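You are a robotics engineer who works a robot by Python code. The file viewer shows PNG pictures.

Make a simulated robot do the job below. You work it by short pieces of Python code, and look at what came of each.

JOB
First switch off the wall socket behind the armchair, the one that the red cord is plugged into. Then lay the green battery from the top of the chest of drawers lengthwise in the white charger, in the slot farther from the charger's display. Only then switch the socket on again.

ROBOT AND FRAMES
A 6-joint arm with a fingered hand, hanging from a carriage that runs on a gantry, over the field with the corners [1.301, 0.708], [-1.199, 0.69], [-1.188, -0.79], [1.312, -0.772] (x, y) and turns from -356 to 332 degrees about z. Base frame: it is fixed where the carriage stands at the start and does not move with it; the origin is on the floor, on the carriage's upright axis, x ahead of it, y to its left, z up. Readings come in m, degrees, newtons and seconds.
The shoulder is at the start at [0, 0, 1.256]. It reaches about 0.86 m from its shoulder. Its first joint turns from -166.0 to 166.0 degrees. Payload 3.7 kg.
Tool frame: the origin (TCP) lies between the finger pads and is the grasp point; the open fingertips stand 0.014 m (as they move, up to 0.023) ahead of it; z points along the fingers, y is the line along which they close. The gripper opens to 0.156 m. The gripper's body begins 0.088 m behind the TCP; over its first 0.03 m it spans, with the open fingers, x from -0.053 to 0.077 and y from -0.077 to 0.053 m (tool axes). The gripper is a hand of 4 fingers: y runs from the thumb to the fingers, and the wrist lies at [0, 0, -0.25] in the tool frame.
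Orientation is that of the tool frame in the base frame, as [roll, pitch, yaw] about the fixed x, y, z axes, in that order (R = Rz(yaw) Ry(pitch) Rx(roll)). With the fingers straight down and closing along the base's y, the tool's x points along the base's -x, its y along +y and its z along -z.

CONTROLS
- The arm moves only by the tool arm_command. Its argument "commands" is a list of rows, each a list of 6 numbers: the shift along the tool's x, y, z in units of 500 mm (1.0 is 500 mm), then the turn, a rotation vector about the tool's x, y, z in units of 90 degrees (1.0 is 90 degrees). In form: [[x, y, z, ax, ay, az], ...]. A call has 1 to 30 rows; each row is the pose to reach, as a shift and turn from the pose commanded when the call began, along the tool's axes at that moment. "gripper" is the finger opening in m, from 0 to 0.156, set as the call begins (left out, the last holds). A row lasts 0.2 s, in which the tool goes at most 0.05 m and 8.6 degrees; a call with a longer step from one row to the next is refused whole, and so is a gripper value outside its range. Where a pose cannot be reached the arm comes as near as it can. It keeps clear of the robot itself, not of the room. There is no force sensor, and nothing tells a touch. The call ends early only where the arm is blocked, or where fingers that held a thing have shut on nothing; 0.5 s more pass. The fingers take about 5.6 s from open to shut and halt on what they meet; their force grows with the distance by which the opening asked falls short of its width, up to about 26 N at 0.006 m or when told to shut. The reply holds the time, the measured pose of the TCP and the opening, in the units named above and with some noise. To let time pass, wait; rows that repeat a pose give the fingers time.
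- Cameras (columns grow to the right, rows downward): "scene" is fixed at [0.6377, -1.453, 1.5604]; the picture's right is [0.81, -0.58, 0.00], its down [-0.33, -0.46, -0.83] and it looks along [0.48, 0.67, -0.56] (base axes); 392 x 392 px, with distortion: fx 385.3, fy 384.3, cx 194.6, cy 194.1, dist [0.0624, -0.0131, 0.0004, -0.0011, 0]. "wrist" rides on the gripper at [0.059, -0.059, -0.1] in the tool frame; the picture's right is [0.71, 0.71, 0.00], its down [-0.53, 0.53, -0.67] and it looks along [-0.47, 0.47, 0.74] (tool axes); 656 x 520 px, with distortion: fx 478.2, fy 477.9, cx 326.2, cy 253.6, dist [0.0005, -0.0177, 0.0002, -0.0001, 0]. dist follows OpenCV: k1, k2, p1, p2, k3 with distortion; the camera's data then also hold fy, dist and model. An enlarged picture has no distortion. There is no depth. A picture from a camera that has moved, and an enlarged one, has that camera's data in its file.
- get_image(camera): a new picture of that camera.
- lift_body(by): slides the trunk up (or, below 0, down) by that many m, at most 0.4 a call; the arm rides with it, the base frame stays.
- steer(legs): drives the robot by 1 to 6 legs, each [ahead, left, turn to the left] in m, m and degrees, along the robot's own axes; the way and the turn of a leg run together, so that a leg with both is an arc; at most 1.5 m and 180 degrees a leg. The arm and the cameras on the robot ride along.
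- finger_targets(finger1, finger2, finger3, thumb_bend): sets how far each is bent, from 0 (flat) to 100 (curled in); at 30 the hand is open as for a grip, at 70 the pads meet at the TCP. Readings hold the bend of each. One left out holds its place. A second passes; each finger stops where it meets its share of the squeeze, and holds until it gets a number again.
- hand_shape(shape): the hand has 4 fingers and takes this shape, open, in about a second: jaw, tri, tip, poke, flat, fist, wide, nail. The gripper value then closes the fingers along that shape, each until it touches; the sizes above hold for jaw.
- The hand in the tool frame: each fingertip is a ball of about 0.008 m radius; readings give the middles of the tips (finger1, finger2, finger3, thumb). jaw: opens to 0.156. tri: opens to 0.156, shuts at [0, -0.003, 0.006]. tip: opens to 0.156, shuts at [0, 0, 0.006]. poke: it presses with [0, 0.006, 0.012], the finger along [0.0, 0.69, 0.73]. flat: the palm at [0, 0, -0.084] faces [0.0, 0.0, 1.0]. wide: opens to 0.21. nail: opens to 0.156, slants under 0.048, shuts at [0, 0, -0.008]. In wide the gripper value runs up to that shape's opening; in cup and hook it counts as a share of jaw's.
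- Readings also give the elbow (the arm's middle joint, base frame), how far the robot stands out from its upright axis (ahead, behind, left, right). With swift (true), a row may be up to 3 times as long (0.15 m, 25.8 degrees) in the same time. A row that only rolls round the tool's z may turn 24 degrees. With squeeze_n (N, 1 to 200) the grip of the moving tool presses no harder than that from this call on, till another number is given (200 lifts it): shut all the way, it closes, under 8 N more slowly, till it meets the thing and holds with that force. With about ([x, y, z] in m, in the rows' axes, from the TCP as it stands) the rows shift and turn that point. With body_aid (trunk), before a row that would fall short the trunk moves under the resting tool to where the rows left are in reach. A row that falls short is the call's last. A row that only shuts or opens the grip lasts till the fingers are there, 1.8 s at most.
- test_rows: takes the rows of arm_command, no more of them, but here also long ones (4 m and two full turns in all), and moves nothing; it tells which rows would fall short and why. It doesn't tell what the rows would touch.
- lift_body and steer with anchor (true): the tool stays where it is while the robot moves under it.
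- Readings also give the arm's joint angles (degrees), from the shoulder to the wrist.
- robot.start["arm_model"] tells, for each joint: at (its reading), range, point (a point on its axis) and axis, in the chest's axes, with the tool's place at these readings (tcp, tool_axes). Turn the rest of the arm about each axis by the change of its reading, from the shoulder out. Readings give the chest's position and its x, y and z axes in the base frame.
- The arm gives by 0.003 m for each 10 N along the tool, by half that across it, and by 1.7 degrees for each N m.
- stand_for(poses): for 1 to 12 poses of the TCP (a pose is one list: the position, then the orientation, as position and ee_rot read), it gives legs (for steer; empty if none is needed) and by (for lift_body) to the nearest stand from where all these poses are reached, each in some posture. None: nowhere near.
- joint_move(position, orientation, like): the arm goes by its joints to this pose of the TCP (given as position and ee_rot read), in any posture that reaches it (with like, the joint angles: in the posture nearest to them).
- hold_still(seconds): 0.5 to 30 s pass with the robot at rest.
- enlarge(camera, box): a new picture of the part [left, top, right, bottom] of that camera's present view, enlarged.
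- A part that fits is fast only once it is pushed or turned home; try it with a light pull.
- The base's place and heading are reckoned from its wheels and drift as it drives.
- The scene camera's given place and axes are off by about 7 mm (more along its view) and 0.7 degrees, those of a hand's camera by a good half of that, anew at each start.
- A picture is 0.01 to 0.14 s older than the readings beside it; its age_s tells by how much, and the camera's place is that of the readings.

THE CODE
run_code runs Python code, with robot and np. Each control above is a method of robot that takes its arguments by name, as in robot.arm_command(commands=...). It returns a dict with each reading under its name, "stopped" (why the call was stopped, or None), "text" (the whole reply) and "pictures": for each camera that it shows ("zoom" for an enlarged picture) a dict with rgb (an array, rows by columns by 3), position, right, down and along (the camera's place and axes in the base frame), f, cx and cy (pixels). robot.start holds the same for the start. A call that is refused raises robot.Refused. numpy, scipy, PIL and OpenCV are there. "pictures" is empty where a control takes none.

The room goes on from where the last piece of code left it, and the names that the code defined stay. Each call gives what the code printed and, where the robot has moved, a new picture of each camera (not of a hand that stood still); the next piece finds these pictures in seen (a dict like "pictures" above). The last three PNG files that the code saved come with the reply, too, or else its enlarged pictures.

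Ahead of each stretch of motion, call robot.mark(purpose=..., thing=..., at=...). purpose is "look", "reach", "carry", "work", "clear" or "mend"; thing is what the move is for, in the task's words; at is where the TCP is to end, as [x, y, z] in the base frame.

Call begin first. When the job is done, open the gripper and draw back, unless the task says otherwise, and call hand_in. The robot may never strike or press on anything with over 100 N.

Request:
begin()

```text
The code runs in /workdir/runs/start0.
clock: 0.0
position: [0.4262, 0.0328, 0.6497]
ee_rot: [179.9, 0.0, 180.0]
grip_width: 0.1557
shape: jaw
bend: [30.0, 30.0, 30.0, 30.0]
fingertips: [[0.0853, -0.0001, 0.0056], [-0.0001, 0.0862, 0.0052], [-0.0863, 0.0006, 0.0063], [0.0002, -0.086, 0.0061]]
joint angles: [-4.5, 23.2, 0.0, 62.1, -0.1, -85.2, -85.4]
elbow: [0.1675, 0.0145, 0.9569]
trunk travel left (down, up): [-0.323, 0.356]
robot x, y, heading: [0.0011, 0.0035, -0.1]
stands out: [0.521, 0.094, 0.129, 0.094]
chest position: [0.0002, -0.0007, 1.2559]
chest axes: [[1.0, 0.0, 0.0], [0.0, 1.0, 0.0], [0.0, 0.0, 1.0]]
at 0 s; pictures: scene, wrist
```

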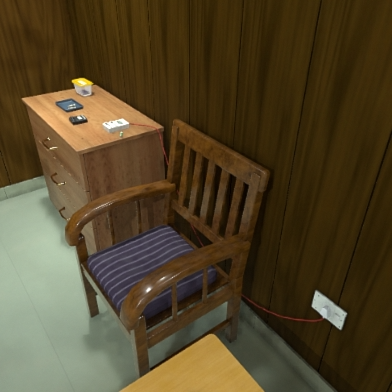

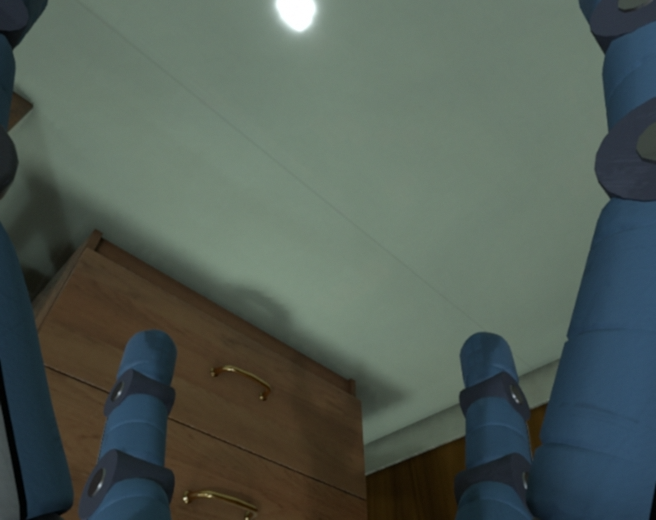

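```python
import numpy as np, json
from PIL import Image
s=robot.start
for k,v in s.items():
    if k!='pictures': print(k, v)
for k,v in s['pictures'].items():
    print(k,{a:b for a,b in v.items() if a!='rgb'})
z1=robot.enlarge(camera='scene',box=[295,275,365,345])
z2=robot.enlarge(camera='scene',box=[85,95,150,160])
z3=robot.enlarge(camera='scene',box=[40,70,110,140])
print(z1['text'])
print({a:b for a,b in z1['pictures']['zoom'].items() if a!='rgb'}, z1['pictures']['zoom']['rgb'].shape)
```

```text
stopped None
text clock: 0.0
position: [0.4262, 0.0328, 0.6497]
ee_rot: [179.9, 0.0, 180.0]
grip_width: 0.1557
shape: jaw
bend: [30.0, 30.0, 30.0, 30.0]
fingertips: [[0.0853, -0.0001, 0.0056], [-0.0001, 0.0862, 0.0052], [-0.0863, 0.0006, 0.0063], [0.0002, -0.086, 0.0061]]
joint angles: [-4.5, 23.2, 0.0, 62.1, -0.1, -85.2, -85.4]
elbow: [0.1675, 0.0145, 0.9569]
trunk travel left (down, up): [-0.323, 0.356]
robot x, y, heading: [0.0011, 0.0035, -0.1]
stands out: [0.521, 0.094, 0.129, 0.094]
chest position: [0.0002, -0.0007, 1.2559]
chest axes: [[1.0, 0.0, 0.0], [0.0, 1.0, 0.0], [0.0, 0.0, 1.0]]
clock 0.0
position [0.4262, 0.0328, 0.6497]
ee_rot [179.9, 0.0, 180.0]
grip_width 0.1557
shape jaw
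bend [30.0, 30.0, 30.0, 30.0]
fingertips [[0.0853, -0.0001, 0.0056], [-0.0001, 0.0862, 0.0052], [-0.0863, 0.0006, 0.0063], [0.0002, -0.086, 0.0061]]
joint angles [-4.5, 23.2, 0.0, 62.1, -0.1, -85.2, -85.4]
elbow [0.1675, 0.0145, 0.9569]
trunk travel left (down, up) [-0.323, 0.356]
robot x, y, heading [0.0011, 0.0035, -0.1]
stands out [0.521, 0.094, 0.129, 0.094]
chest position [0.0002, -0.0007, 1.2559]
chest axes [[1.0, 0.0, 0.0], [0.0, 1.0, 0.0], [0.0, 0.0, 1.0]]
arm_model {'at': [-4.53, 23.16, 0.0, 62.08, -0.05, -85.23, -85.42], 'range': [[-164.0, 164.0], [-66.0, 124.0], [0.0, 0.0], [2.0, 147.0], [-84.0, 84.0], [-115.0, 115.0], [-172.0, 172.0]], 'point': [[0.0, 0.0, 0.0984], [0.0, 0.0, 0.0], [0.0399, 0.0032, -0.0936], [0.1652, 0.0131, -0.2982], [0.3535, 0.028, -0.3492], [0.4262, 0.0338, -0.3553], [0.4262, 0.0339, -0.4253]], 'axis': [[0.0, 0.0, -1.0], [0.079, -0.9969, 0.0], [0.0, 0.0, 0.0], [0.079, -0.9969, 0.0], [-0.0828, -0.0066, -0.9965], [0.0799, -0.9968, -0.0001], [0.0, 0.0001, -1.0]], 'slides': [False, False, False, False, False, False, False], 'tcp': [0.4262, 0.0339, -0.6056], 'tool_axes': [[-1.0, -0.0001, 0.0], [-0.0001, 1.0, 0.0001], [0.0, 0.0001, -1.0]]}
scene {'position': array([ 0.6377, -1.453 ,  1.5604]), 'right': array([ 0.8126, -0.5828,  0.    ]), 'down': array([-0.3268, -0.4556, -0.828 ]), 'along': array([ 0.4826,  0.6729, -0.5607]), 'f': 385.3, 'cx': 194.6, 'cy': 194.1, 'fy': 384.3, 'dist': array([ 0.0624, -0.0131,  0.0004, -0.0011,  0.    ]), 'model': 'radial', 'age_s': 0.031}
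wrist {'position': array([ 0.3688, -0.0238,  0.7508]), 'right': array([-7.079e-01,  7.063e-01, -4.000e-04]), 'down': array([0.5261, 0.5275, 0.667 ]), 'along': array([ 0.4713,  0.472 , -0.745 ]), 'f': 478.2, 'cx': 326.2, 'cy': 253.6, 'fy': 477.9, 'dist': array([ 0.0005, -0.0177,  0.0002, -0.0001,  0.    ]), 'model': 'radial', 'age_s': 0.031}
5.65 times; it has an f, cx and cy of its own
{'position': array([ 0.6377, -1.453 ,  1.5604]), 'right': array([ 0.8126, -0.5828,  0.    ]), 'down': array([-0.3268, -0.4556, -0.828 ]), 'along': array([ 0.4826,  0.6729, -0.5607]), 'f': 2177.7, 'cx': -560.1, 'cy': -452.6, 'age_s': 0.031} (392, 392, 3)
at 0 s; pictures: 002_zoom.png, 003_zoom.png, 004_zoom.png
```

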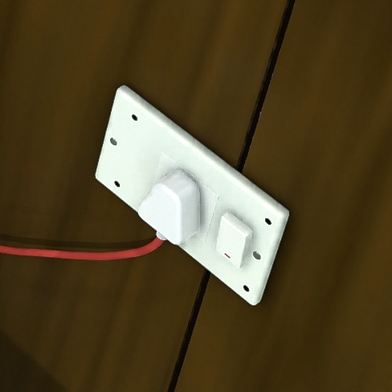

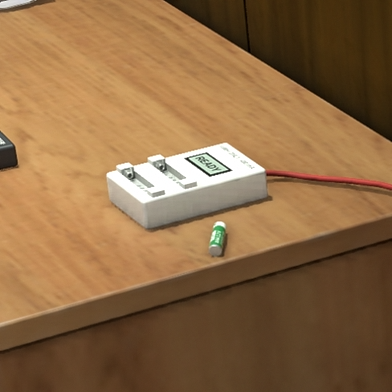

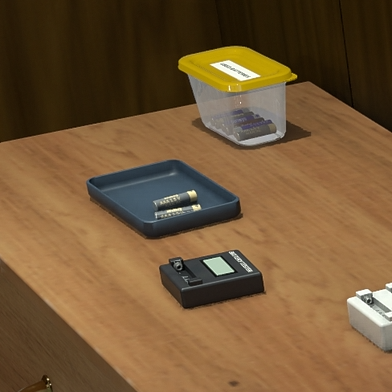

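```python
import cv2
from scipy.spatial.transform import Rotation as Rot
def ray(p,u,v):
    if 'dist' in p and p.get('dist') is not None:
        K=np.array([[p['f'],0,p['cx']],[0,p.get('fy',p['f']),p['cy']],[0,0,1]])
        x,y=cv2.undistortPoints(np.array([[[u,v]]],float),K,np.array(p['dist'],float))[0,0]
    else:
        x=(u-p['cx'])/p['f']; y=(v-p['cy'])/p.get('fy',p['f'])
    d=np.array(p['right'])*x+np.array(p['down'])*y+np.array(p['along'])
    return np.array(p['position'],float), d/np.linalg.norm(d)
def hit(p,u,v,n=(0,0,1),c=0):
    o,d=ray(p,u,v); n=np.array(n,float)
    return o+d*(c-o@n)/(d@n)
def proj(p,X):
    X=np.atleast_2d(np.array(X,float))-np.array(p['position'])
    C=np.stack([X@np.array(p['right']),X@np.array(p['down']),X@np.array(p['along'])],1)
    K=np.array([[p['f'],0,p['cx']],[0,p.get('fy',p['f']),p['cy']],[0,0,1]])
    d=np.array(p['dist'],float) if p.get('dist') is not None else np.zeros(5)
    return cv2.projectPoints(C,np.zeros(3),np.zeros(3),K,d)[0][:,0]
def tri(obs):
    A=np.zeros((3,3));b=np.zeros(3)
    for p,u,v in obs:
        o,d=ray(p,u,v);M=np.eye(3)-np.outer(d,d);A+=M;b+=M@o
    X=np.linalg.solve(A,b)
    res=[np.linalg.norm(np.cross(X-ray(p,u,v)[0],ray(p,u,v)[1])) for p,u,v in obs]
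    return X,np.round(res,4)
def zoom(cam,box): return robot.enlarge(camera=cam,box=box)['pictures']['zoom']
def save(p,name,k=2):
    a=p['rgb'] if isinstance(p,dict) else p
    Image.fromarray(a).resize((int(a.shape[1]*k),int(a.shape[0]*k)),Image.BICUBIC).save(name)
np.set_printoptions(precision=4,suppress=True)
S0=s['pictures']['scene'];W0=s['pictures']['wrist']
Zs=z1['pictures']['zoom'];Zc=z2['pictures']['zoom']
save(S0,'a.png',3)
Zf=zoom('scene',[200,230,392,392]); save(Zf,'b.png',2)
Zg=zoom('scene',[0,60,200,260]); save(Zg,'c.png',2)
print(Zf['rgb'].shape)
```

```text
(392, 392, 3)
at 0 s; pictures: a.png, b.png, c.png
```

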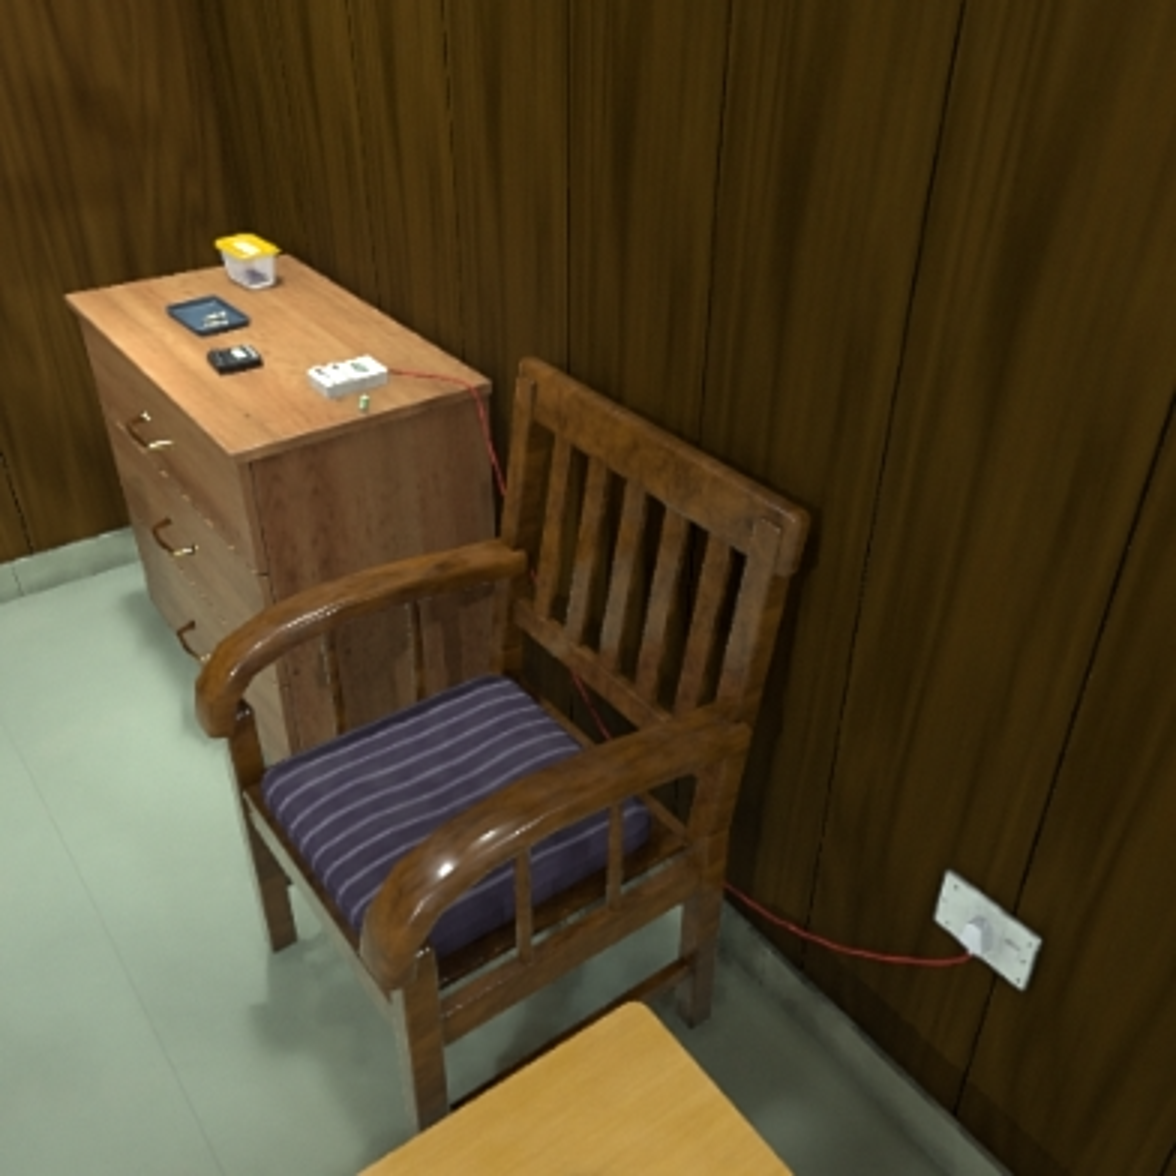

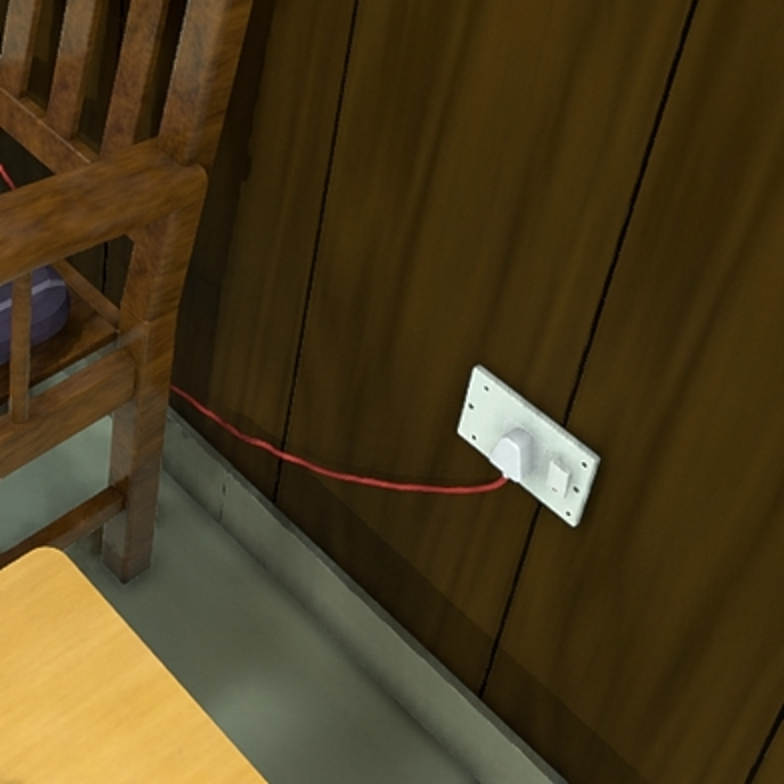

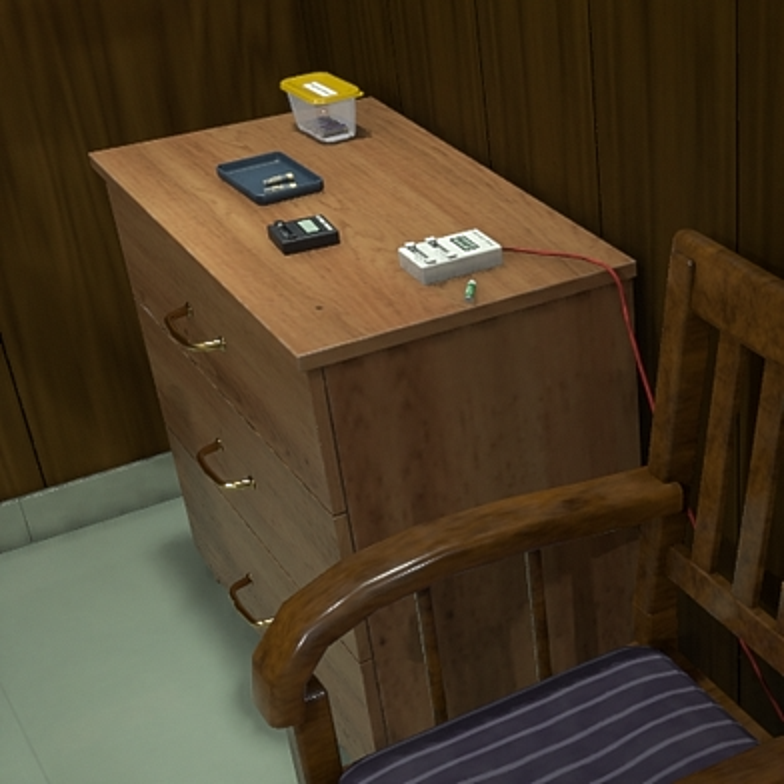

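```python
print('floor/skirting',[hit(Zf,u/2,v/2) for u,v in [(175,480),(221,523),(350,650),(470,775)]])
print('chair leg',hit(Zf,125/2,583/2), hit(S0,275/3,950/3))
# chest in wrist
print('chest feet',hit(W0,97,231),hit(W0,352,380))
print('handle low', tri([(W0,215,372),(Zg,268/2,622/2)]), tri([(W0,263,397),(Zg,247/2,577/2)]))
print('handle mid', tri([(W0,187,498),(Zg,251/2,483/2)]))
for z in [0.7,0.75,0.8,0.85,0.9]:
    print(z,[hit(Zg,u/2,v/2,c=z) for u,v in [(90,153),(298,357),(635,261),(372,97)]], hit(Zc,217,240,c=z))
for x in [1.55,1.6,1.65,1.7,1.75]:
    P=[hit(Zs,u,v,(1,0,0),x) for u,v in [(121,86),(289,211),(255,305),(96,177)]]
    print(x,P, hit(Zs,233,240,(1,0,0),x))
```

```text
floor/skirting [array([ 1.5436, -0.5917, -0.    ]), array([ 1.5467, -0.668 ,  0.    ]), array([ 1.5489, -0.8671, -0.    ]), array([ 1.5451, -1.0328,  0.    ])]
chair leg [ 1.4058 -0.6639  0.    ] [ 0.9509 -0.156   0.    ]
chest feet [ 1.1288  0.0809 -0.    ] [1.1244 0.8339 0.    ]
handle low (array([1.0768, 0.3801, 0.2116]), array([0.0035, 0.0035])) (array([1.0927, 0.5136, 0.2039]), array([0.0012, 0.0012]))
handle mid (array([1.0973, 0.3875, 0.4385]), array([0.0024, 0.0024]))
0.7 [array([1.1304, 1.0542, 0.7   ]), array([1.1372, 0.1982, 0.7   ]), array([1.6167, 0.1981, 0.7   ]), array([1.6069, 1.0477, 0.7   ])] [1.3888 0.2408 0.7   ]
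0.75 [array([1.1017, 0.9085, 0.75  ]), array([1.1082, 0.1023, 0.75  ]), array([1.5598, 0.1021, 0.75  ]), array([1.5506, 0.9024, 0.75  ])] [1.3452 0.1423 0.75  ]
0.8 [array([1.0731, 0.7628, 0.8   ]), array([1.0791, 0.0063, 0.8   ]), array([1.5029, 0.0062, 0.8   ]), array([1.4942, 0.7571, 0.8   ])] [1.3015 0.0439 0.8   ]
0.85 [array([1.0445, 0.6171, 0.85  ]), array([ 1.0501, -0.0896,  0.85  ]), array([ 1.446 , -0.0898,  0.85  ]), array([1.4379, 0.6118, 0.85  ])] [ 1.2579 -0.0545  0.85  ]
0.9 [array([1.0158, 0.4714, 0.9   ]), array([ 1.0211, -0.1856,  0.9   ]), array([ 1.3891, -0.1857,  0.9   ]), array([1.3816, 0.4665, 0.9   ])] [ 1.2142 -0.153   0.9   ]
1.55 [array([ 1.55  , -0.9273,  0.4957]), array([ 1.55  , -1.053 ,  0.5006]), array([ 1.55  , -1.0514,  0.41  ]), array([ 1.55  , -0.926 ,  0.4072])] [ 1.55  -1.026  0.446]
1.6 [array([ 1.6   , -0.8985,  0.4374]), array([ 1.6   , -1.0311,  0.4425]), array([ 1.6   , -1.0294,  0.3469]), array([ 1.6   , -0.8972,  0.344 ])] [ 1.6    -1.0026  0.3849]
1.65 [array([ 1.65  , -0.8697,  0.379 ]), array([ 1.65  , -1.0092,  0.3844]), array([ 1.65  , -1.0074,  0.2839]), array([ 1.65  , -0.8683,  0.2808])] [ 1.65   -0.9792  0.3239]
1.7 [array([ 1.7   , -0.8409,  0.3207]), array([ 1.7   , -0.9873,  0.3263]), array([ 1.7   , -0.9854,  0.2208]), array([ 1.7   , -0.8394,  0.2176])] [ 1.7    -0.9558  0.2628]
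1.75 [array([ 1.75  , -0.8121,  0.2623]), array([ 1.75  , -0.9653,  0.2683]), array([ 1.75  , -0.9634,  0.1578]), array([ 1.75  , -0.8105,  0.1544])] [ 1.75   -0.9324  0.2017]
at 0 s; pictures: none, as the robot has not moved
```

```python
for n,(u,v) in dict(backtopR=(806,512),armrearR=(745,722),armmidR=(560,790),armfrontR=(445,870),armfrontR2=(400,985)).items():
    print(n,hit(S0,u/3,v/3,(0,1,0),-0.67))
for n,(u,v) in dict(backtopL=(528,358),armrearL=(500,540),armmidL=(330,590),armfrontL=(200,700)).items():
    print(n,hit(S0,u/3,v/3,(0,1,0),-0.11))
for h in [0.4,0.5,0.6,0.7,0.75]:
    print(h,[hit(S0,u/3,v/3,c=h) for u,v in [(640,998),(360,1175),(792,1175)]])
AM=s['arm_model']; q0=np.array(AM['at']); AX=np.array(AM['axis']); PT=np.array(AM['point']); RNG=np.array(AM['range'])
R0=np.array(AM['tool_axes']).T; T0=np.array(AM['tcp'])
def fk(q):
    R=np.eye(3);t=np.zeros(3);pts=[]
    for i in range(7):
        pts.append(R@PT[i]+t)
        if i==2: continue
        Ri=Rot.from_rotvec(AX[i]/np.linalg.norm(AX[i])*np.radians(q[i]-q0[i])).as_matrix()
        ti=PT[i]-Ri@PT[i]
        t=R@ti+t;R=R@Ri
    return R@T0+t,R@R0,np.array(pts)
from scipy.optimize import least_squares
IDX=[0,1,3,4,5,6]
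def Rz(a): return Rot.from_euler('z',a,degrees=True).as_matrix()
def ik(P,R,chest,head,qi):
    Pc=Rz(-head)@(np.array(P)-np.array(chest));Rc=Rz(-head)@R
    def f(x):
        q=np.zeros(7);q[IDX]=x;p,r,_=fk(q)
        return np.r_[p-Pc,0.3*Rot.from_matrix(r@Rc.T).as_rotvec()]
    x0=np.clip(np.array(qi,float)[IDX],RNG[IDX,0]+.01,RNG[IDX,1]-.01)
    o=least_squares(f,x0,bounds=(RNG[IDX,0],RNG[IDX,1]))
    q=np.zeros(7);q[IDX]=o.x
    pts=(Rz(head)@fk(q)[2].T).T+np.array(chest)
    return q,np.linalg.norm(o.fun),pts
def frame(z,y):
    z=np.array(z,float);z/=np.linalg.norm(z);y=np.array(y,float);y-=z*(y@z);y/=np.linalg.norm(y)
    return np.stack([np.cross(y,z),y,z],1)
Zr=zoom('scene',[322,302,352,332]); save(Zr,'a.png',2)
Zt=zoom('scene',[100,280,280,392]); save(Zt,'b.png',2)
Zb=zoom('scene',[98,108,134,144]); save(Zb,'c.png',2)
```

```text
backtopR [ 1.5133 -0.67    0.8818]
armrearR [ 1.4492 -0.67    0.5962]
armmidR [ 1.1665 -0.67    0.639 ]
armfrontR [ 1.0165 -0.67    0.6071]
armfrontR2 [ 0.9494 -0.67    0.4675]
backtopL [ 1.5002 -0.11    0.8799]
armrearL [ 1.4373 -0.11    0.5872]
armmidL [ 1.1475 -0.11    0.6068]
armfrontL [ 0.9362 -0.11    0.5031]
0.4 [array([ 1.1862, -0.8005,  0.4   ]), array([ 0.8313, -0.7968,  0.4   ]), array([ 1.1847, -1.051 ,  0.4   ])]
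0.5 [array([ 1.139 , -0.8568,  0.5   ]), array([ 0.8146, -0.8533,  0.5   ]), array([ 1.1376, -1.0857,  0.5   ])]
0.6 [array([ 1.0917, -0.913 ,  0.6   ]), array([ 0.7979, -0.9099,  0.6   ]), array([ 1.0904, -1.1203,  0.6   ])]
0.7 [array([ 1.0444, -0.9692,  0.7   ]), array([ 0.7812, -0.9664,  0.7   ]), array([ 1.0433, -1.155 ,  0.7   ])]
0.75 [array([ 1.0208, -0.9973,  0.75  ]), array([ 0.7729, -0.9947,  0.75  ]), array([ 1.0197, -1.1723,  0.75  ])]
at 0 s; pictures: a.png, b.png, c.png
```

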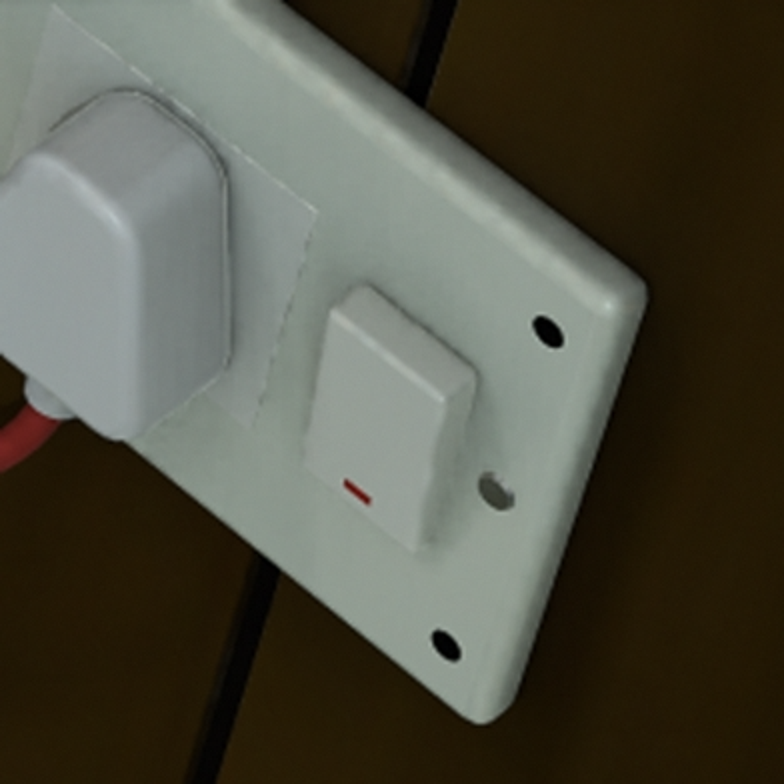

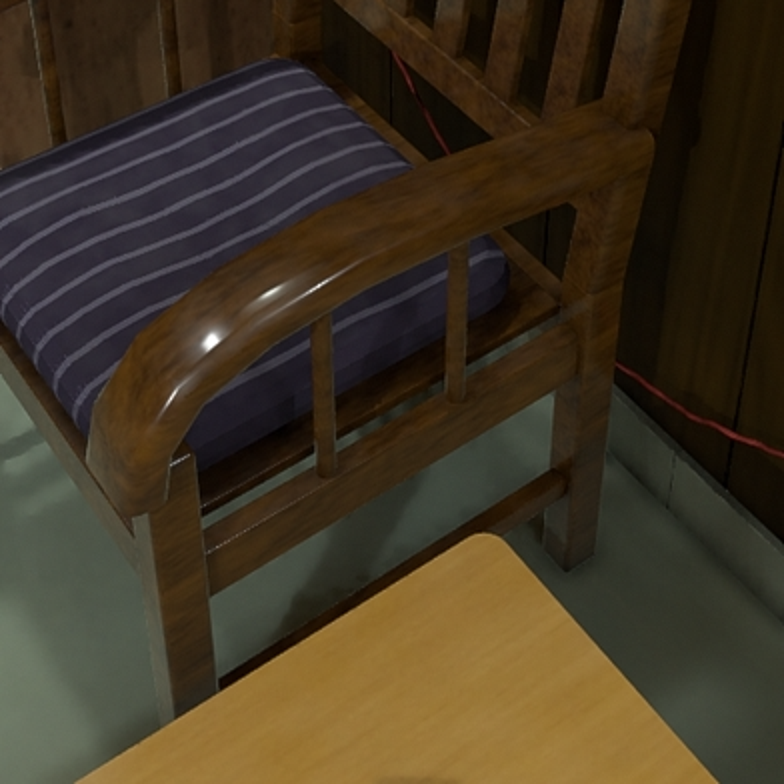

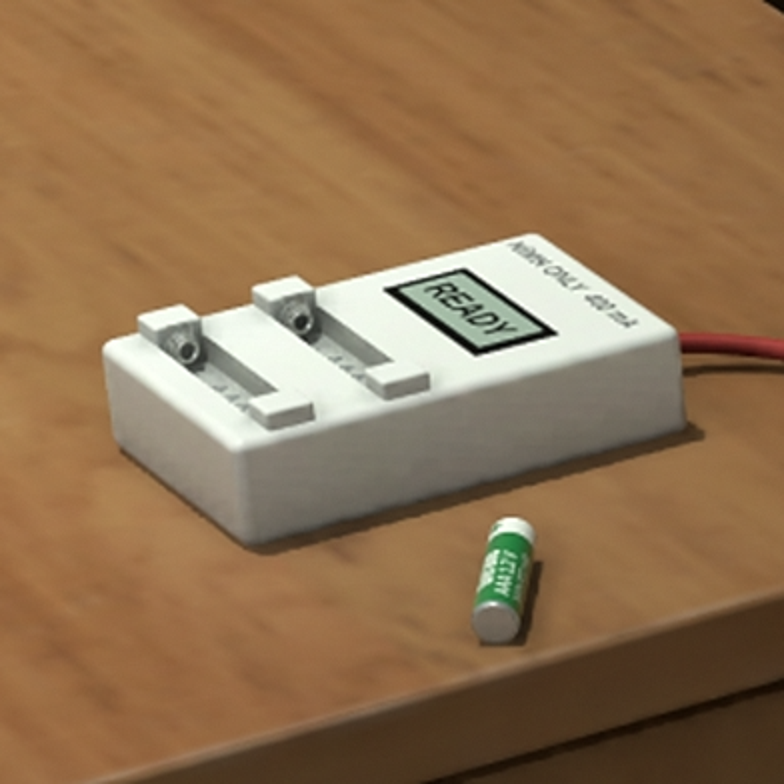

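```python
robot.mark(purpose='reach',thing='wall socket switch',at=[1.50,-1.027,0.46])
r=robot.hand_shape(shape='poke'); print(r['text'])
```

```text
clock: 1.6
position: [0.4262, 0.0328, 0.6497]
ee_rot: [179.9, 0.0, 180.0]
grip_width: 0.0001
shape: poke
bend: [77.0, 76.0, 77.0, 93.0]
fingertips: [[0.0208, 0.0003, -0.03], [-0.0007, 0.022, -0.0297], [-0.0218, 0.0006, -0.0307], [0.0001, 0.0027, 0.0044]]
joint angles: [-4.5, 23.2, 0.0, 62.1, -0.1, -85.2, -85.4]
elbow: [0.1675, 0.0145, 0.9569]
trunk travel left (down, up): [-0.323, 0.356]
robot x, y, heading: [0.0011, 0.0035, -0.1]
stands out: [0.508, 0.094, 0.116, 0.094]
chest position: [0.0002, -0.0007, 1.2559]
chest axes: [[1.0, 0.0, 0.0], [0.0, 1.0, 0.0], [0.0, 0.0, 1.0]]
at 2 s; pictures: scene, wrist
```

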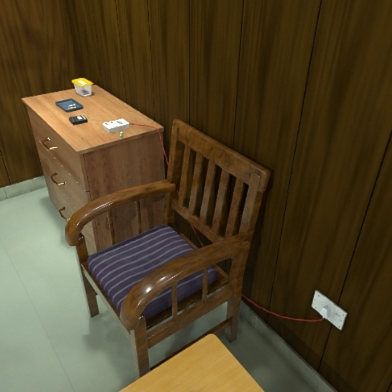

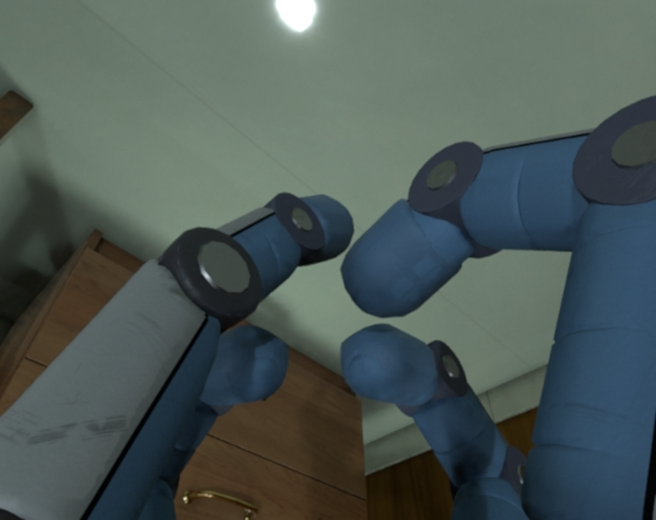

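```python
Wp=seen['wrist']
def RP(r): return np.array(r['position']),Rot.from_euler('xyz',r['ee_rot'],degrees=True).as_matrix()
P,R=RP(r)
def totool(p,P,R):
    q=dict(p);q['position']=R.T@(p['position']-P)
    for k in ['right','down','along']: q[k]=R.T@p[k]
    return q
WT=totool(Wp,P,R); print({k:WT[k] for k in ['position','right','down','along']})
print('f1 dist joint',hit(WT,441,174,(0,1,0),-0.009),'edge',hit(WT,460,142,(0,1,0),-0.008),'mid joint',hit(WT,637,143,(0,1,0),-0.011),hit(WT,640,97,(0,1,0),-0.01))
print('thumb',hit(WT,301,219,(1,0,0),0.009),hit(WT,224,266,(1,0,0),0.011))
print(proj(WT,r['fingertips']))
# plug: base & top
X=1.552
b=hit(Zr,225/2,178/2,(1,0,0),X);print('plug base upper right',b, hit(Zr,132/2,228/2,(0,1,0),b[1]))
b=hit(Zr,230/2,362/2,(1,0,0),X);print('plug base lower right',b, hit(Zr,135/2,430/2,(0,1,0),b[1]))
b=hit(Zr,476/2,372/2,(1,0,0),X);print('rocker base upper right',b, hit(Zr,444/2,398/2,(0,1,0),b[1]),hit(Zr,415/2,550/2,(0,1,0),b[1]),hit(Zr,432/2,470/2,(0,1,0),b[1]))
b=hit(Zr,368/2,283/2,(1,0,0),X);print('rocker base upper left',b)
```

```text
{'position': array([ 0.0574, -0.0564, -0.1012]), 'right': array([0.7079, 0.7063, 0.0016]), 'down': array([-0.526 ,  0.5287, -0.6662]), 'along': array([-0.4713,  0.4707,  0.7457])}
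f1 dist joint [ 0.039  -0.009  -0.0276] edge [ 0.044  -0.008  -0.0211] mid joint [ 0.0637 -0.011  -0.0506] [ 0.0677 -0.01   -0.0424]
thumb [ 0.009  -0.0158 -0.0195] [ 0.011  -0.0321 -0.0481]
[[396.5194 262.5068]
 [384.6577 352.709 ]
 [261.9832 355.3041]
 [331.0988 221.5774]]
plug base upper right [ 1.552  -0.9948  0.4621] [ 1.5314 -0.9948  0.4666]
plug base lower right [ 1.552  -1.0028  0.4323] [ 1.532  -1.0028  0.433 ]
rocker base upper right [ 1.552  -1.0349  0.4632] [ 1.5455 -1.0349  0.4627] [ 1.5509 -1.0349  0.4275] [ 1.5485 -1.0349  0.4458]
rocker base upper left [ 1.552  -1.0177  0.4636]
at 2 s; pictures: none, as the robot has not moved
```

```python
def Rpoke(tilt,roll,yaw=0):
    z=np.array([np.cos(np.radians(tilt)),0,-np.sin(np.radians(tilt))])
    return Rz(yaw)@frame(z,[0,0,-1])@Rz(roll)
for tilt,yaw in [(15,0),(20,-5)]:
  for cx in [1.0,1.08,1.15]:
    for cz in [0.94,0.98,1.02]:
        out=[]
        for Pq in [(1.47,-1.027,0.475),(1.542,-1.027,0.432)]:
            q,e,pts=ik(Pq,Rpoke(tilt,60,yaw),(cx,-0.76,cz),0,[45,20,0,40,-30,10,-90])
            out.append((q.round(0),round(e,4),pts[3].round(2),pts[4].round(2),pts[5].round(2)))
        print(tilt,yaw,cx,cz);[print('    ',*o) for o in out]
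```

```text
15 0 1.0 0.94
     [  60.   16.    0.   62.  -57.   -9. -131.] 0.0 [ 1.06 -0.87  0.62] [ 1.16 -1.03  0.55] [ 1.23 -1.03  0.54]
     [  49.   35.    0.   16.  -47.   11. -148.] 0.0085 [ 1.15 -0.93  0.68] [ 1.23 -1.03  0.54] [ 1.3  -1.02  0.5 ]
15 0 1.0 0.98
     [  59.   21.    0.   43.  -56.   -1. -143.] 0.0 [ 1.08 -0.89  0.68] [ 1.16 -1.03  0.56] [ 1.23 -1.03  0.54]
     [  47.   33.    0.   16.  -43.   12. -149.] 0.0321 [ 1.15 -0.92  0.72] [ 1.23 -1.01  0.56] [ 1.29 -1.    0.53]
15 0 1.0 1.02
     [  59.   29.    0.   16.  -55.    9. -157.] 0.0119 [ 1.1  -0.93  0.74] [ 1.16 -1.02  0.58] [ 1.23 -1.02  0.55]
     [  45.   31.    0.   16.  -39.   13. -149.] 0.0568 [ 1.15 -0.91  0.75] [ 1.23 -0.99  0.59] [ 1.29 -0.99  0.55]
15 0 1.08 0.94
     [  74.   10.    0.   71.  -72.  -12. -130.] 0.0 [ 1.1  -0.85  0.61] [ 1.16 -1.02  0.54] [ 1.23 -1.03  0.54]
     [  61.   20.    0.   43.  -57.   -1. -143.] 0.0 [ 1.15 -0.89  0.63] [ 1.23 -1.03  0.51] [ 1.3  -1.03  0.5 ]
15 0 1.08 0.98
     [  74.   13.    0.   54.  -69.   -8. -142.] 0.0 [ 1.11 -0.87  0.66] [ 1.16 -1.02  0.55] [ 1.23 -1.03  0.54]
     [  60.   29.    0.   16.  -56.    9. -158.] 0.0122 [ 1.18 -0.93  0.7 ] [ 1.23 -1.02  0.54] [ 1.3  -1.02  0.51]
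15 0 1.08 1.02
     [  74.   26.    0.   16.  -68.    2. -166.] 0.001 [ 1.13 -0.93  0.73] [ 1.16 -1.03  0.56] [ 1.23 -1.03  0.54]
     [  58.   27.    0.   16.  -52.   10. -158.] 0.0368 [ 1.18 -0.92  0.73] [ 1.23 -1.01  0.57] [ 1.3  -1.    0.54]
15 0 1.15 0.94
     [  88.    7.    0.   73.  -84.  -14. -131.] 0.0077 [ 1.15 -0.84  0.61] [ 1.16 -1.02  0.54] [ 1.23 -1.02  0.54]
     [  74.   14.    0.   52.  -69.   -7. -143.] 0.0 [ 1.18 -0.87  0.62] [ 1.23 -1.02  0.51] [ 1.3  -1.03  0.5 ]
15 0 1.15 0.98
     [  89.   11.    0.   55.  -83.  -13. -144.] 0.0 [ 1.15 -0.86  0.65] [ 1.16 -1.02  0.54] [ 1.23 -1.03  0.54]
     [  73.   26.    0.   16.  -67.    2. -166.] 0.003 [ 1.2  -0.93  0.69] [ 1.23 -1.03  0.52] [ 1.3  -1.02  0.5 ]
15 0 1.15 1.02
     [  89.   20.    0.   23.  -78.   -9. -167.] 0.0 [ 1.15 -0.91  0.71] [ 1.16 -1.02  0.55] [ 1.23 -1.03  0.54]
     [  72.   24.    0.   16.  -63.    4. -167.] 0.0274 [ 1.2  -0.92  0.72] [ 1.23 -1.01  0.55] [ 1.3  -1.01  0.53]
20 -5 1.0 0.94
     [  56.   11.    0.   75.  -50.  -17. -124.] 0.0 [ 1.06 -0.84  0.61] [ 1.16 -1.    0.56] [ 1.24 -1.01  0.56]
     [  45.   25.    0.   43.  -37.   -2. -134.] 0.0 [ 1.12 -0.88  0.65] [ 1.24 -1.    0.54] [ 1.31 -1.01  0.52]
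20 -5 1.0 0.98
     [  55.   13.    0.   62.  -47.  -10. -132.] 0.0 [ 1.06 -0.85  0.66] [ 1.16 -1.    0.57] [ 1.24 -1.01  0.56]
     [  45.   34.    0.   15.  -37.   12. -145.] 0.0102 [ 1.16 -0.91  0.72] [ 1.24 -1.    0.57] [ 1.31 -1.    0.53]
20 -5 1.0 1.02
     [  55.   19.    0.   42.  -46.   -0. -142.] 0.0 [ 1.08 -0.88  0.71] [ 1.17 -1.    0.59] [ 1.24 -1.01  0.56]
     [  43.   32.    0.   15.  -33.   13. -145.] 0.0358 [ 1.15 -0.9   0.75] [ 1.24 -0.98  0.59] [ 1.3  -0.98  0.55]
20 -5 1.08 0.94
     [  71.    5.    0.   83.  -65.  -19. -122.] 0.0 [ 1.1  -0.82  0.6 ] [ 1.16 -1.    0.56] [ 1.24 -1.01  0.56]
     [  57.   13.    0.   62.  -48.  -10. -132.] 0.0 [ 1.14 -0.85  0.62] [ 1.24 -1.    0.53] [ 1.31 -1.01  0.52]
20 -5 1.08 0.98
     [  71.    6.    0.   71.  -62.  -14. -132.] 0.0 [ 1.1  -0.83  0.65] [ 1.16 -1.    0.57] [ 1.24 -1.01  0.56]
     [  57.   18.    0.   42.  -47.   -0. -143.] 0.0 [ 1.16 -0.88  0.67] [ 1.24 -1.    0.54] [ 1.31 -1.01  0.52]
20 -5 1.08 1.02
     [  70.   10.    0.   54.  -59.   -8. -143.] 0.0 [ 1.11 -0.85  0.69] [ 1.17 -1.    0.58] [ 1.24 -1.01  0.56]
     [  56.   27.    0.   16.  -46.   11. -155.] 0.0132 [ 1.18 -0.91  0.73] [ 1.24 -1.    0.57] [ 1.31 -1.    0.53]
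20 -5 1.15 0.94
     [  87.    2.    0.   86.  -81.  -20. -122.] 0.0 [ 1.15 -0.81  0.6 ] [ 1.16 -1.    0.56] [ 1.24 -1.01  0.56]
     [  70.    6.    0.   70.  -61.  -14. -133.] 0.0 [ 1.17 -0.83  0.61] [ 1.24 -1.    0.53] [ 1.31 -1.01  0.52]
20 -5 1.15 0.98
     [  87.    4.    0.   73.  -77.  -18. -134.] 0.0 [ 1.15 -0.82  0.64] [ 1.16 -0.99  0.56] [ 1.24 -1.01  0.56]
     [  70.   10.    0.   53.  -59.   -7. -144.] 0.0 [ 1.18 -0.85  0.65] [ 1.24 -1.    0.53] [ 1.31 -1.01  0.52]
20 -5 1.15 1.02
     [  86.    7.    0.   56.  -73.  -14. -147.] 0.0 [ 1.15 -0.84  0.69] [ 1.16 -0.99  0.57] [ 1.24 -1.01  0.56]
     [  69.   23.    0.   16.  -58.    6. -165.] 0.0027 [ 1.21 -0.92  0.72] [ 1.24 -1.    0.55] [ 1.31 -1.    0.52]
at 2 s; pictures: none, as the robot has not moved
```

```python
from scipy.spatial.transform import Slerp
from scipy.interpolate import PchipInterpolator
last=r
def rows_for(P0,R0_,wps,step=0.04,ang=7.5,nmin=2):
    Ps=[np.array(P0,float)]+[np.array(w[0],float) for w in wps]; Rs=[R0_]+[w[1] for w in wps]
    c=[0]
    for i in range(1,len(Ps)):
        c.append(c[-1]+max(np.linalg.norm(Ps[i]-Ps[i-1])/step,np.degrees(Rot.from_matrix(Rs[i]@Rs[i-1].T).magnitude())/ang,1e-3))
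    c=np.array(c); sl=Slerp(c,Rot.from_matrix(np.array(Rs))); pi=PchipInterpolator(c,np.array(Ps))
    n=max(nmin,int(np.ceil(c[-1]))+1)
    w=np.ones(n)
    if n>2: w[0]=w[-1]=0.5
    ts=np.minimum(np.cumsum(w)/w.sum()*c[-1],c[-1])
    rows=[];poses=[]
    for t in ts:
        p=pi(t);Rr=sl(t).as_matrix();poses.append((p,Rr))
        rows.append([float(v) for v in np.r_[R0_.T@(p-Ps[0])/0.5,Rot.from_matrix(R0_.T@Rr).as_rotvec(degrees=True)/90]])
    return rows,poses
def brief(r):
    print({k:r[k] for k in ['clock','stopped','position','ee_rot','grip_width','joint angles','elbow','robot x, y, heading','chest position']})
def move(wps,step=0.04,ang=7.5,nmin=2,test=True,**kw):
    global last
    P,R=RP(last)
    rows,poses=rows_for(P,R,wps,step,ang,nmin)
    last=robot.arm_command(commands=rows,**kw);brief(last);return last
def test(wps,step=0.04,ang=7.5):
    P,R=RP(last);rows,poses=rows_for(P,R,wps,step,ang)
    print(len(rows),robot.test_rows(commands=rows)['text'])
Ptr=np.array([1.44-1.08,-1.027+0.76,0.80]);Rtr=Rpoke(25,60)
print(ik(Ptr,Rtr,(0,0,1.256),0,[45,20,0,40,-30,10,-90]))
test([(Ptr,Rtr)])
```

```text
(array([  77.4546,    7.9572,    0.    ,   86.5195,  -79.5361,  -25.8855,
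       -115.1477]), np.float64(2.924544958234882e-08), array([[ 0.    ,  0.    ,  1.3544],
       [ 0.    ,  0.    ,  1.256 ],
       [ 0.0031, -0.0137,  1.1552],
       [ 0.0178, -0.0798,  0.9248],
       [ 0.06  , -0.2697,  0.9048],
       [ 0.1331, -0.2671,  0.9058],
       [ 0.1966, -0.267 ,  0.8762]]))
11 every row is in reach
fingertips at the last pose, as now bent (base frame): [[0.325, -0.276, 0.797], [0.328, -0.247, 0.804], [0.34, -0.255, 0.832], [0.364, -0.263, 0.798]]
at 2 s; pictures: scene, wrist
```

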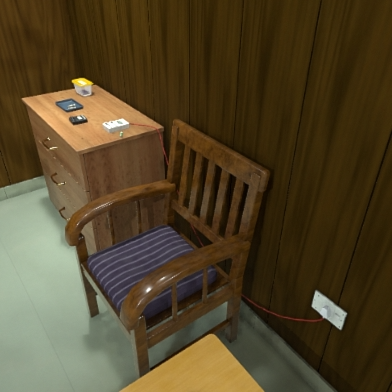

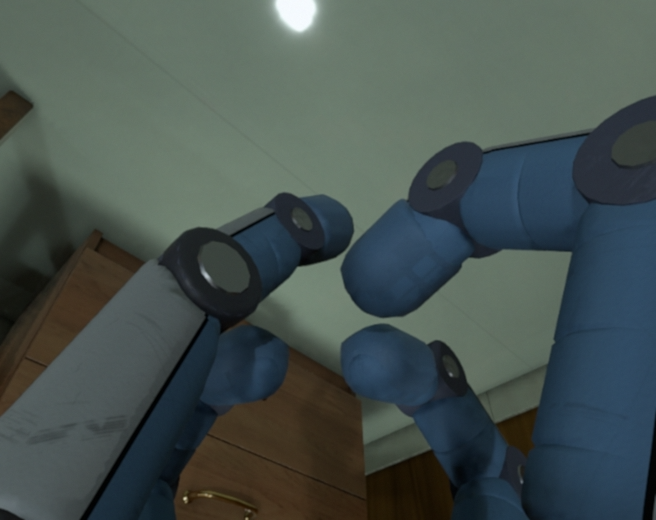

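```python
robot.mark(purpose='reach',thing='wall socket switch',at=[1.45,-1.027,0.50])
Rp=Rpoke(20,60,-4)
move([([0.37,-0.267,0.795],Rp)])
W1=last['pictures'].get('wrist')
if last['stopped'] is None:
    last=robot.steer(legs=[[1.08,-0.76,0]]);print(last['text'])
```

```text
{'clock': 4.3, 'stopped': None, 'position': [0.3688, -0.2632, 0.796], 'ee_rot': [-125.9, 54.3, -124.4], 'grip_width': 0.0001, 'joint angles': [76.1, 3.9, 0.0, 85.5, -71.8, -19.8, -120.9], 'elbow': [0.0136, -0.0545, 0.921], 'robot x, y, heading': [0.0011, 0.0035, -0.1], 'chest position': [0.0002, -0.0005, 1.2559]}
clock: 11.1
position: [1.4526, -1.0493, 0.7962]
ee_rot: [-126.1, 54.3, -127.2]
grip_width: 0.0001
shape: poke
bend: [77.0, 76.0, 77.0, 91.0]
fingertips: [[0.0226, 0.0006, -0.0318], [0.0006, 0.0225, -0.0323], [-0.0228, -0.0001, -0.0315], [0.0003, 0.0001, 0.0058]]
joint angles: [76.1, 3.9, 0.0, 85.6, -71.7, -19.9, -120.7]
elbow: [1.1096, -0.8273, 0.9175]
trunk travel left (down, up): [-0.323, 0.356]
robot x, y, heading: [1.0964, -0.7682, -2.3]
stands out: [0.387, 0.094, 0.094, 0.366]
chest position: [1.0964, -0.77, 1.2556]
chest axes: [[0.9992, -0.0403, -0.0001], [0.0403, 0.9992, 0.0001], [0.0001, -0.0002, 1.0]]
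at 11 s; pictures: scene, wrist
```

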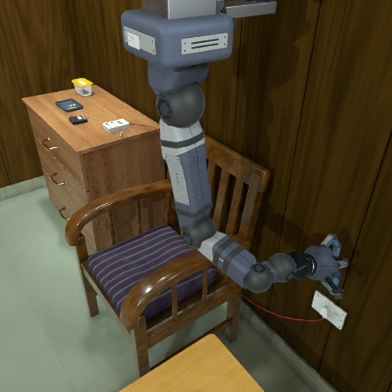

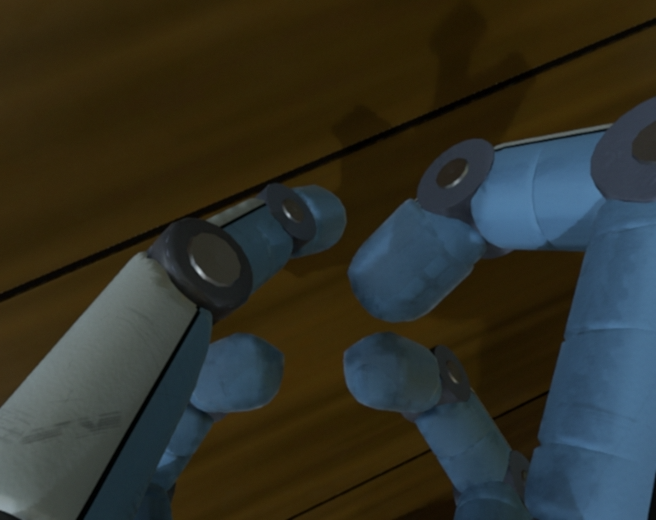

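```python
from PIL import ImageDraw
W2=seen['wrist'];S2=seen['scene']
def overlay(p,pts,name,k=2,col='red',lines=None):
    im=Image.fromarray(p['rgb']).resize((int(p['rgb'].shape[1]*k),int(p['rgb'].shape[0]*k)),Image.BICUBIC);d=ImageDraw.Draw(im)
    if len(pts):
      for u,v in (proj(p,pts)+0.5)*k-0.5:
        d.ellipse([u-2,v-2,u+2,v+2],outline=col)
    for L in (lines or []):
        d.line([tuple(x) for x in (proj(p,L)+0.5)*k-0.5],fill='yellow')
    im.save(name)
def vline(o1):
    A=[];b=[]
    for p,u,v in o1:
        o,d=ray(p,u,v);n=np.array([-d[1],d[0]]);n/=np.linalg.norm(n);A.append(n);b.append(n@o[:2])
    return np.linalg.lstsq(np.array(A),np.array(b),rcond=None)[0]
print('groove',vline([(W2,400,129),(W2,100,255),(W2,600,43),(Zs,266,90),(Zs,188,330)]))
P,R=RP(last)
tips=(R@np.array(last['fingertips']).T).T+P
pts=(Rz(last['robot x, y, heading'][2])@fk(np.array(last['joint angles']))[2].T).T+np.array(last['chest position'])
Z=zoom('scene',[170,170,370,370]);overlay(Z,np.r_[tips,pts],'a.png',2.5)
```

```text
groove [ 1.2721 -1.1496]
at 11 s; pictures: a.png
```

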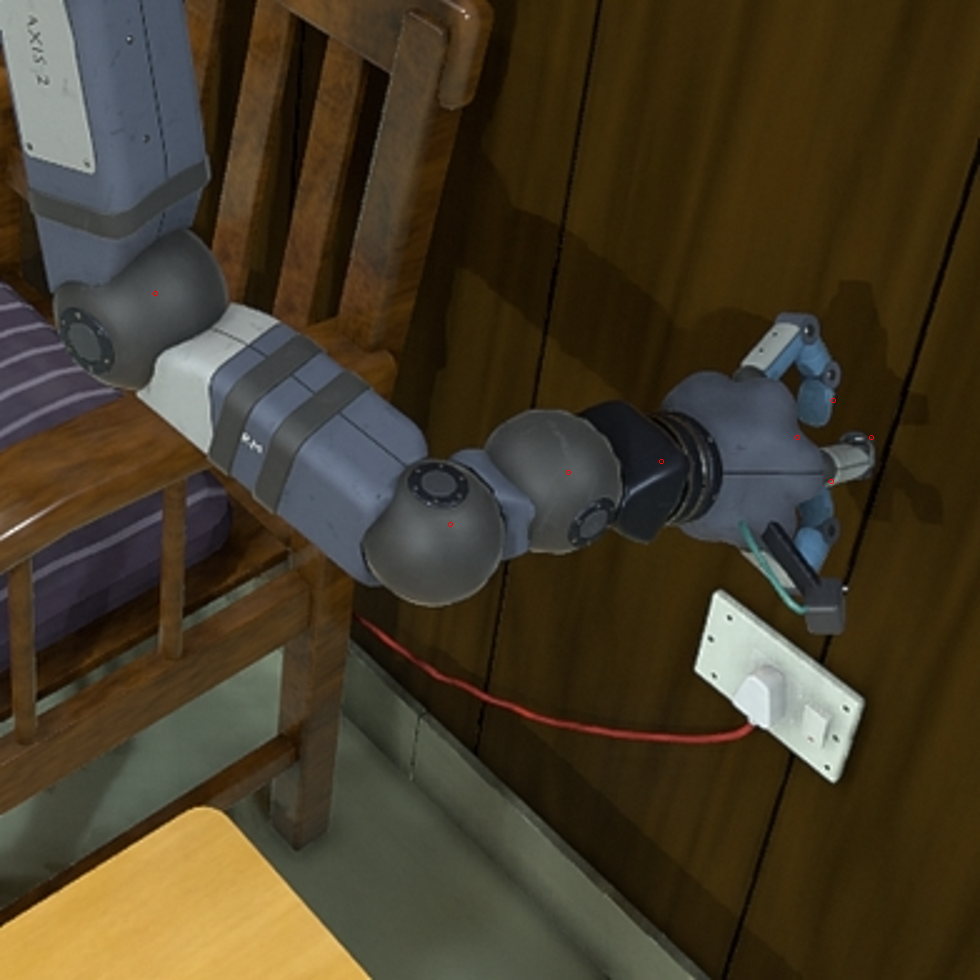

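```python
last=robot.lift_body(by=-0.29);brief(last)
W3=robot.get_image(camera='wrist')['pictures']['wrist'];save(W3,'a.png',2)
r3=last
```

```text
{'clock': 15.1, 'stopped': None, 'position': [1.4542, -1.0491, 0.5081], 'ee_rot': [-126.0, 54.3, -126.9], 'grip_width': 0.0001, 'joint angles': [76.1, 3.9, 0.0, 85.9, -71.9, -20.0, -120.4], 'elbow': [1.1095, -0.8244, 0.6315], 'robot x, y, heading': [1.0966, -0.7683, -2.3], 'chest position': [1.0965, -0.7705, 0.9648]}
at 15 s; pictures: scene, wrist, a.png
```

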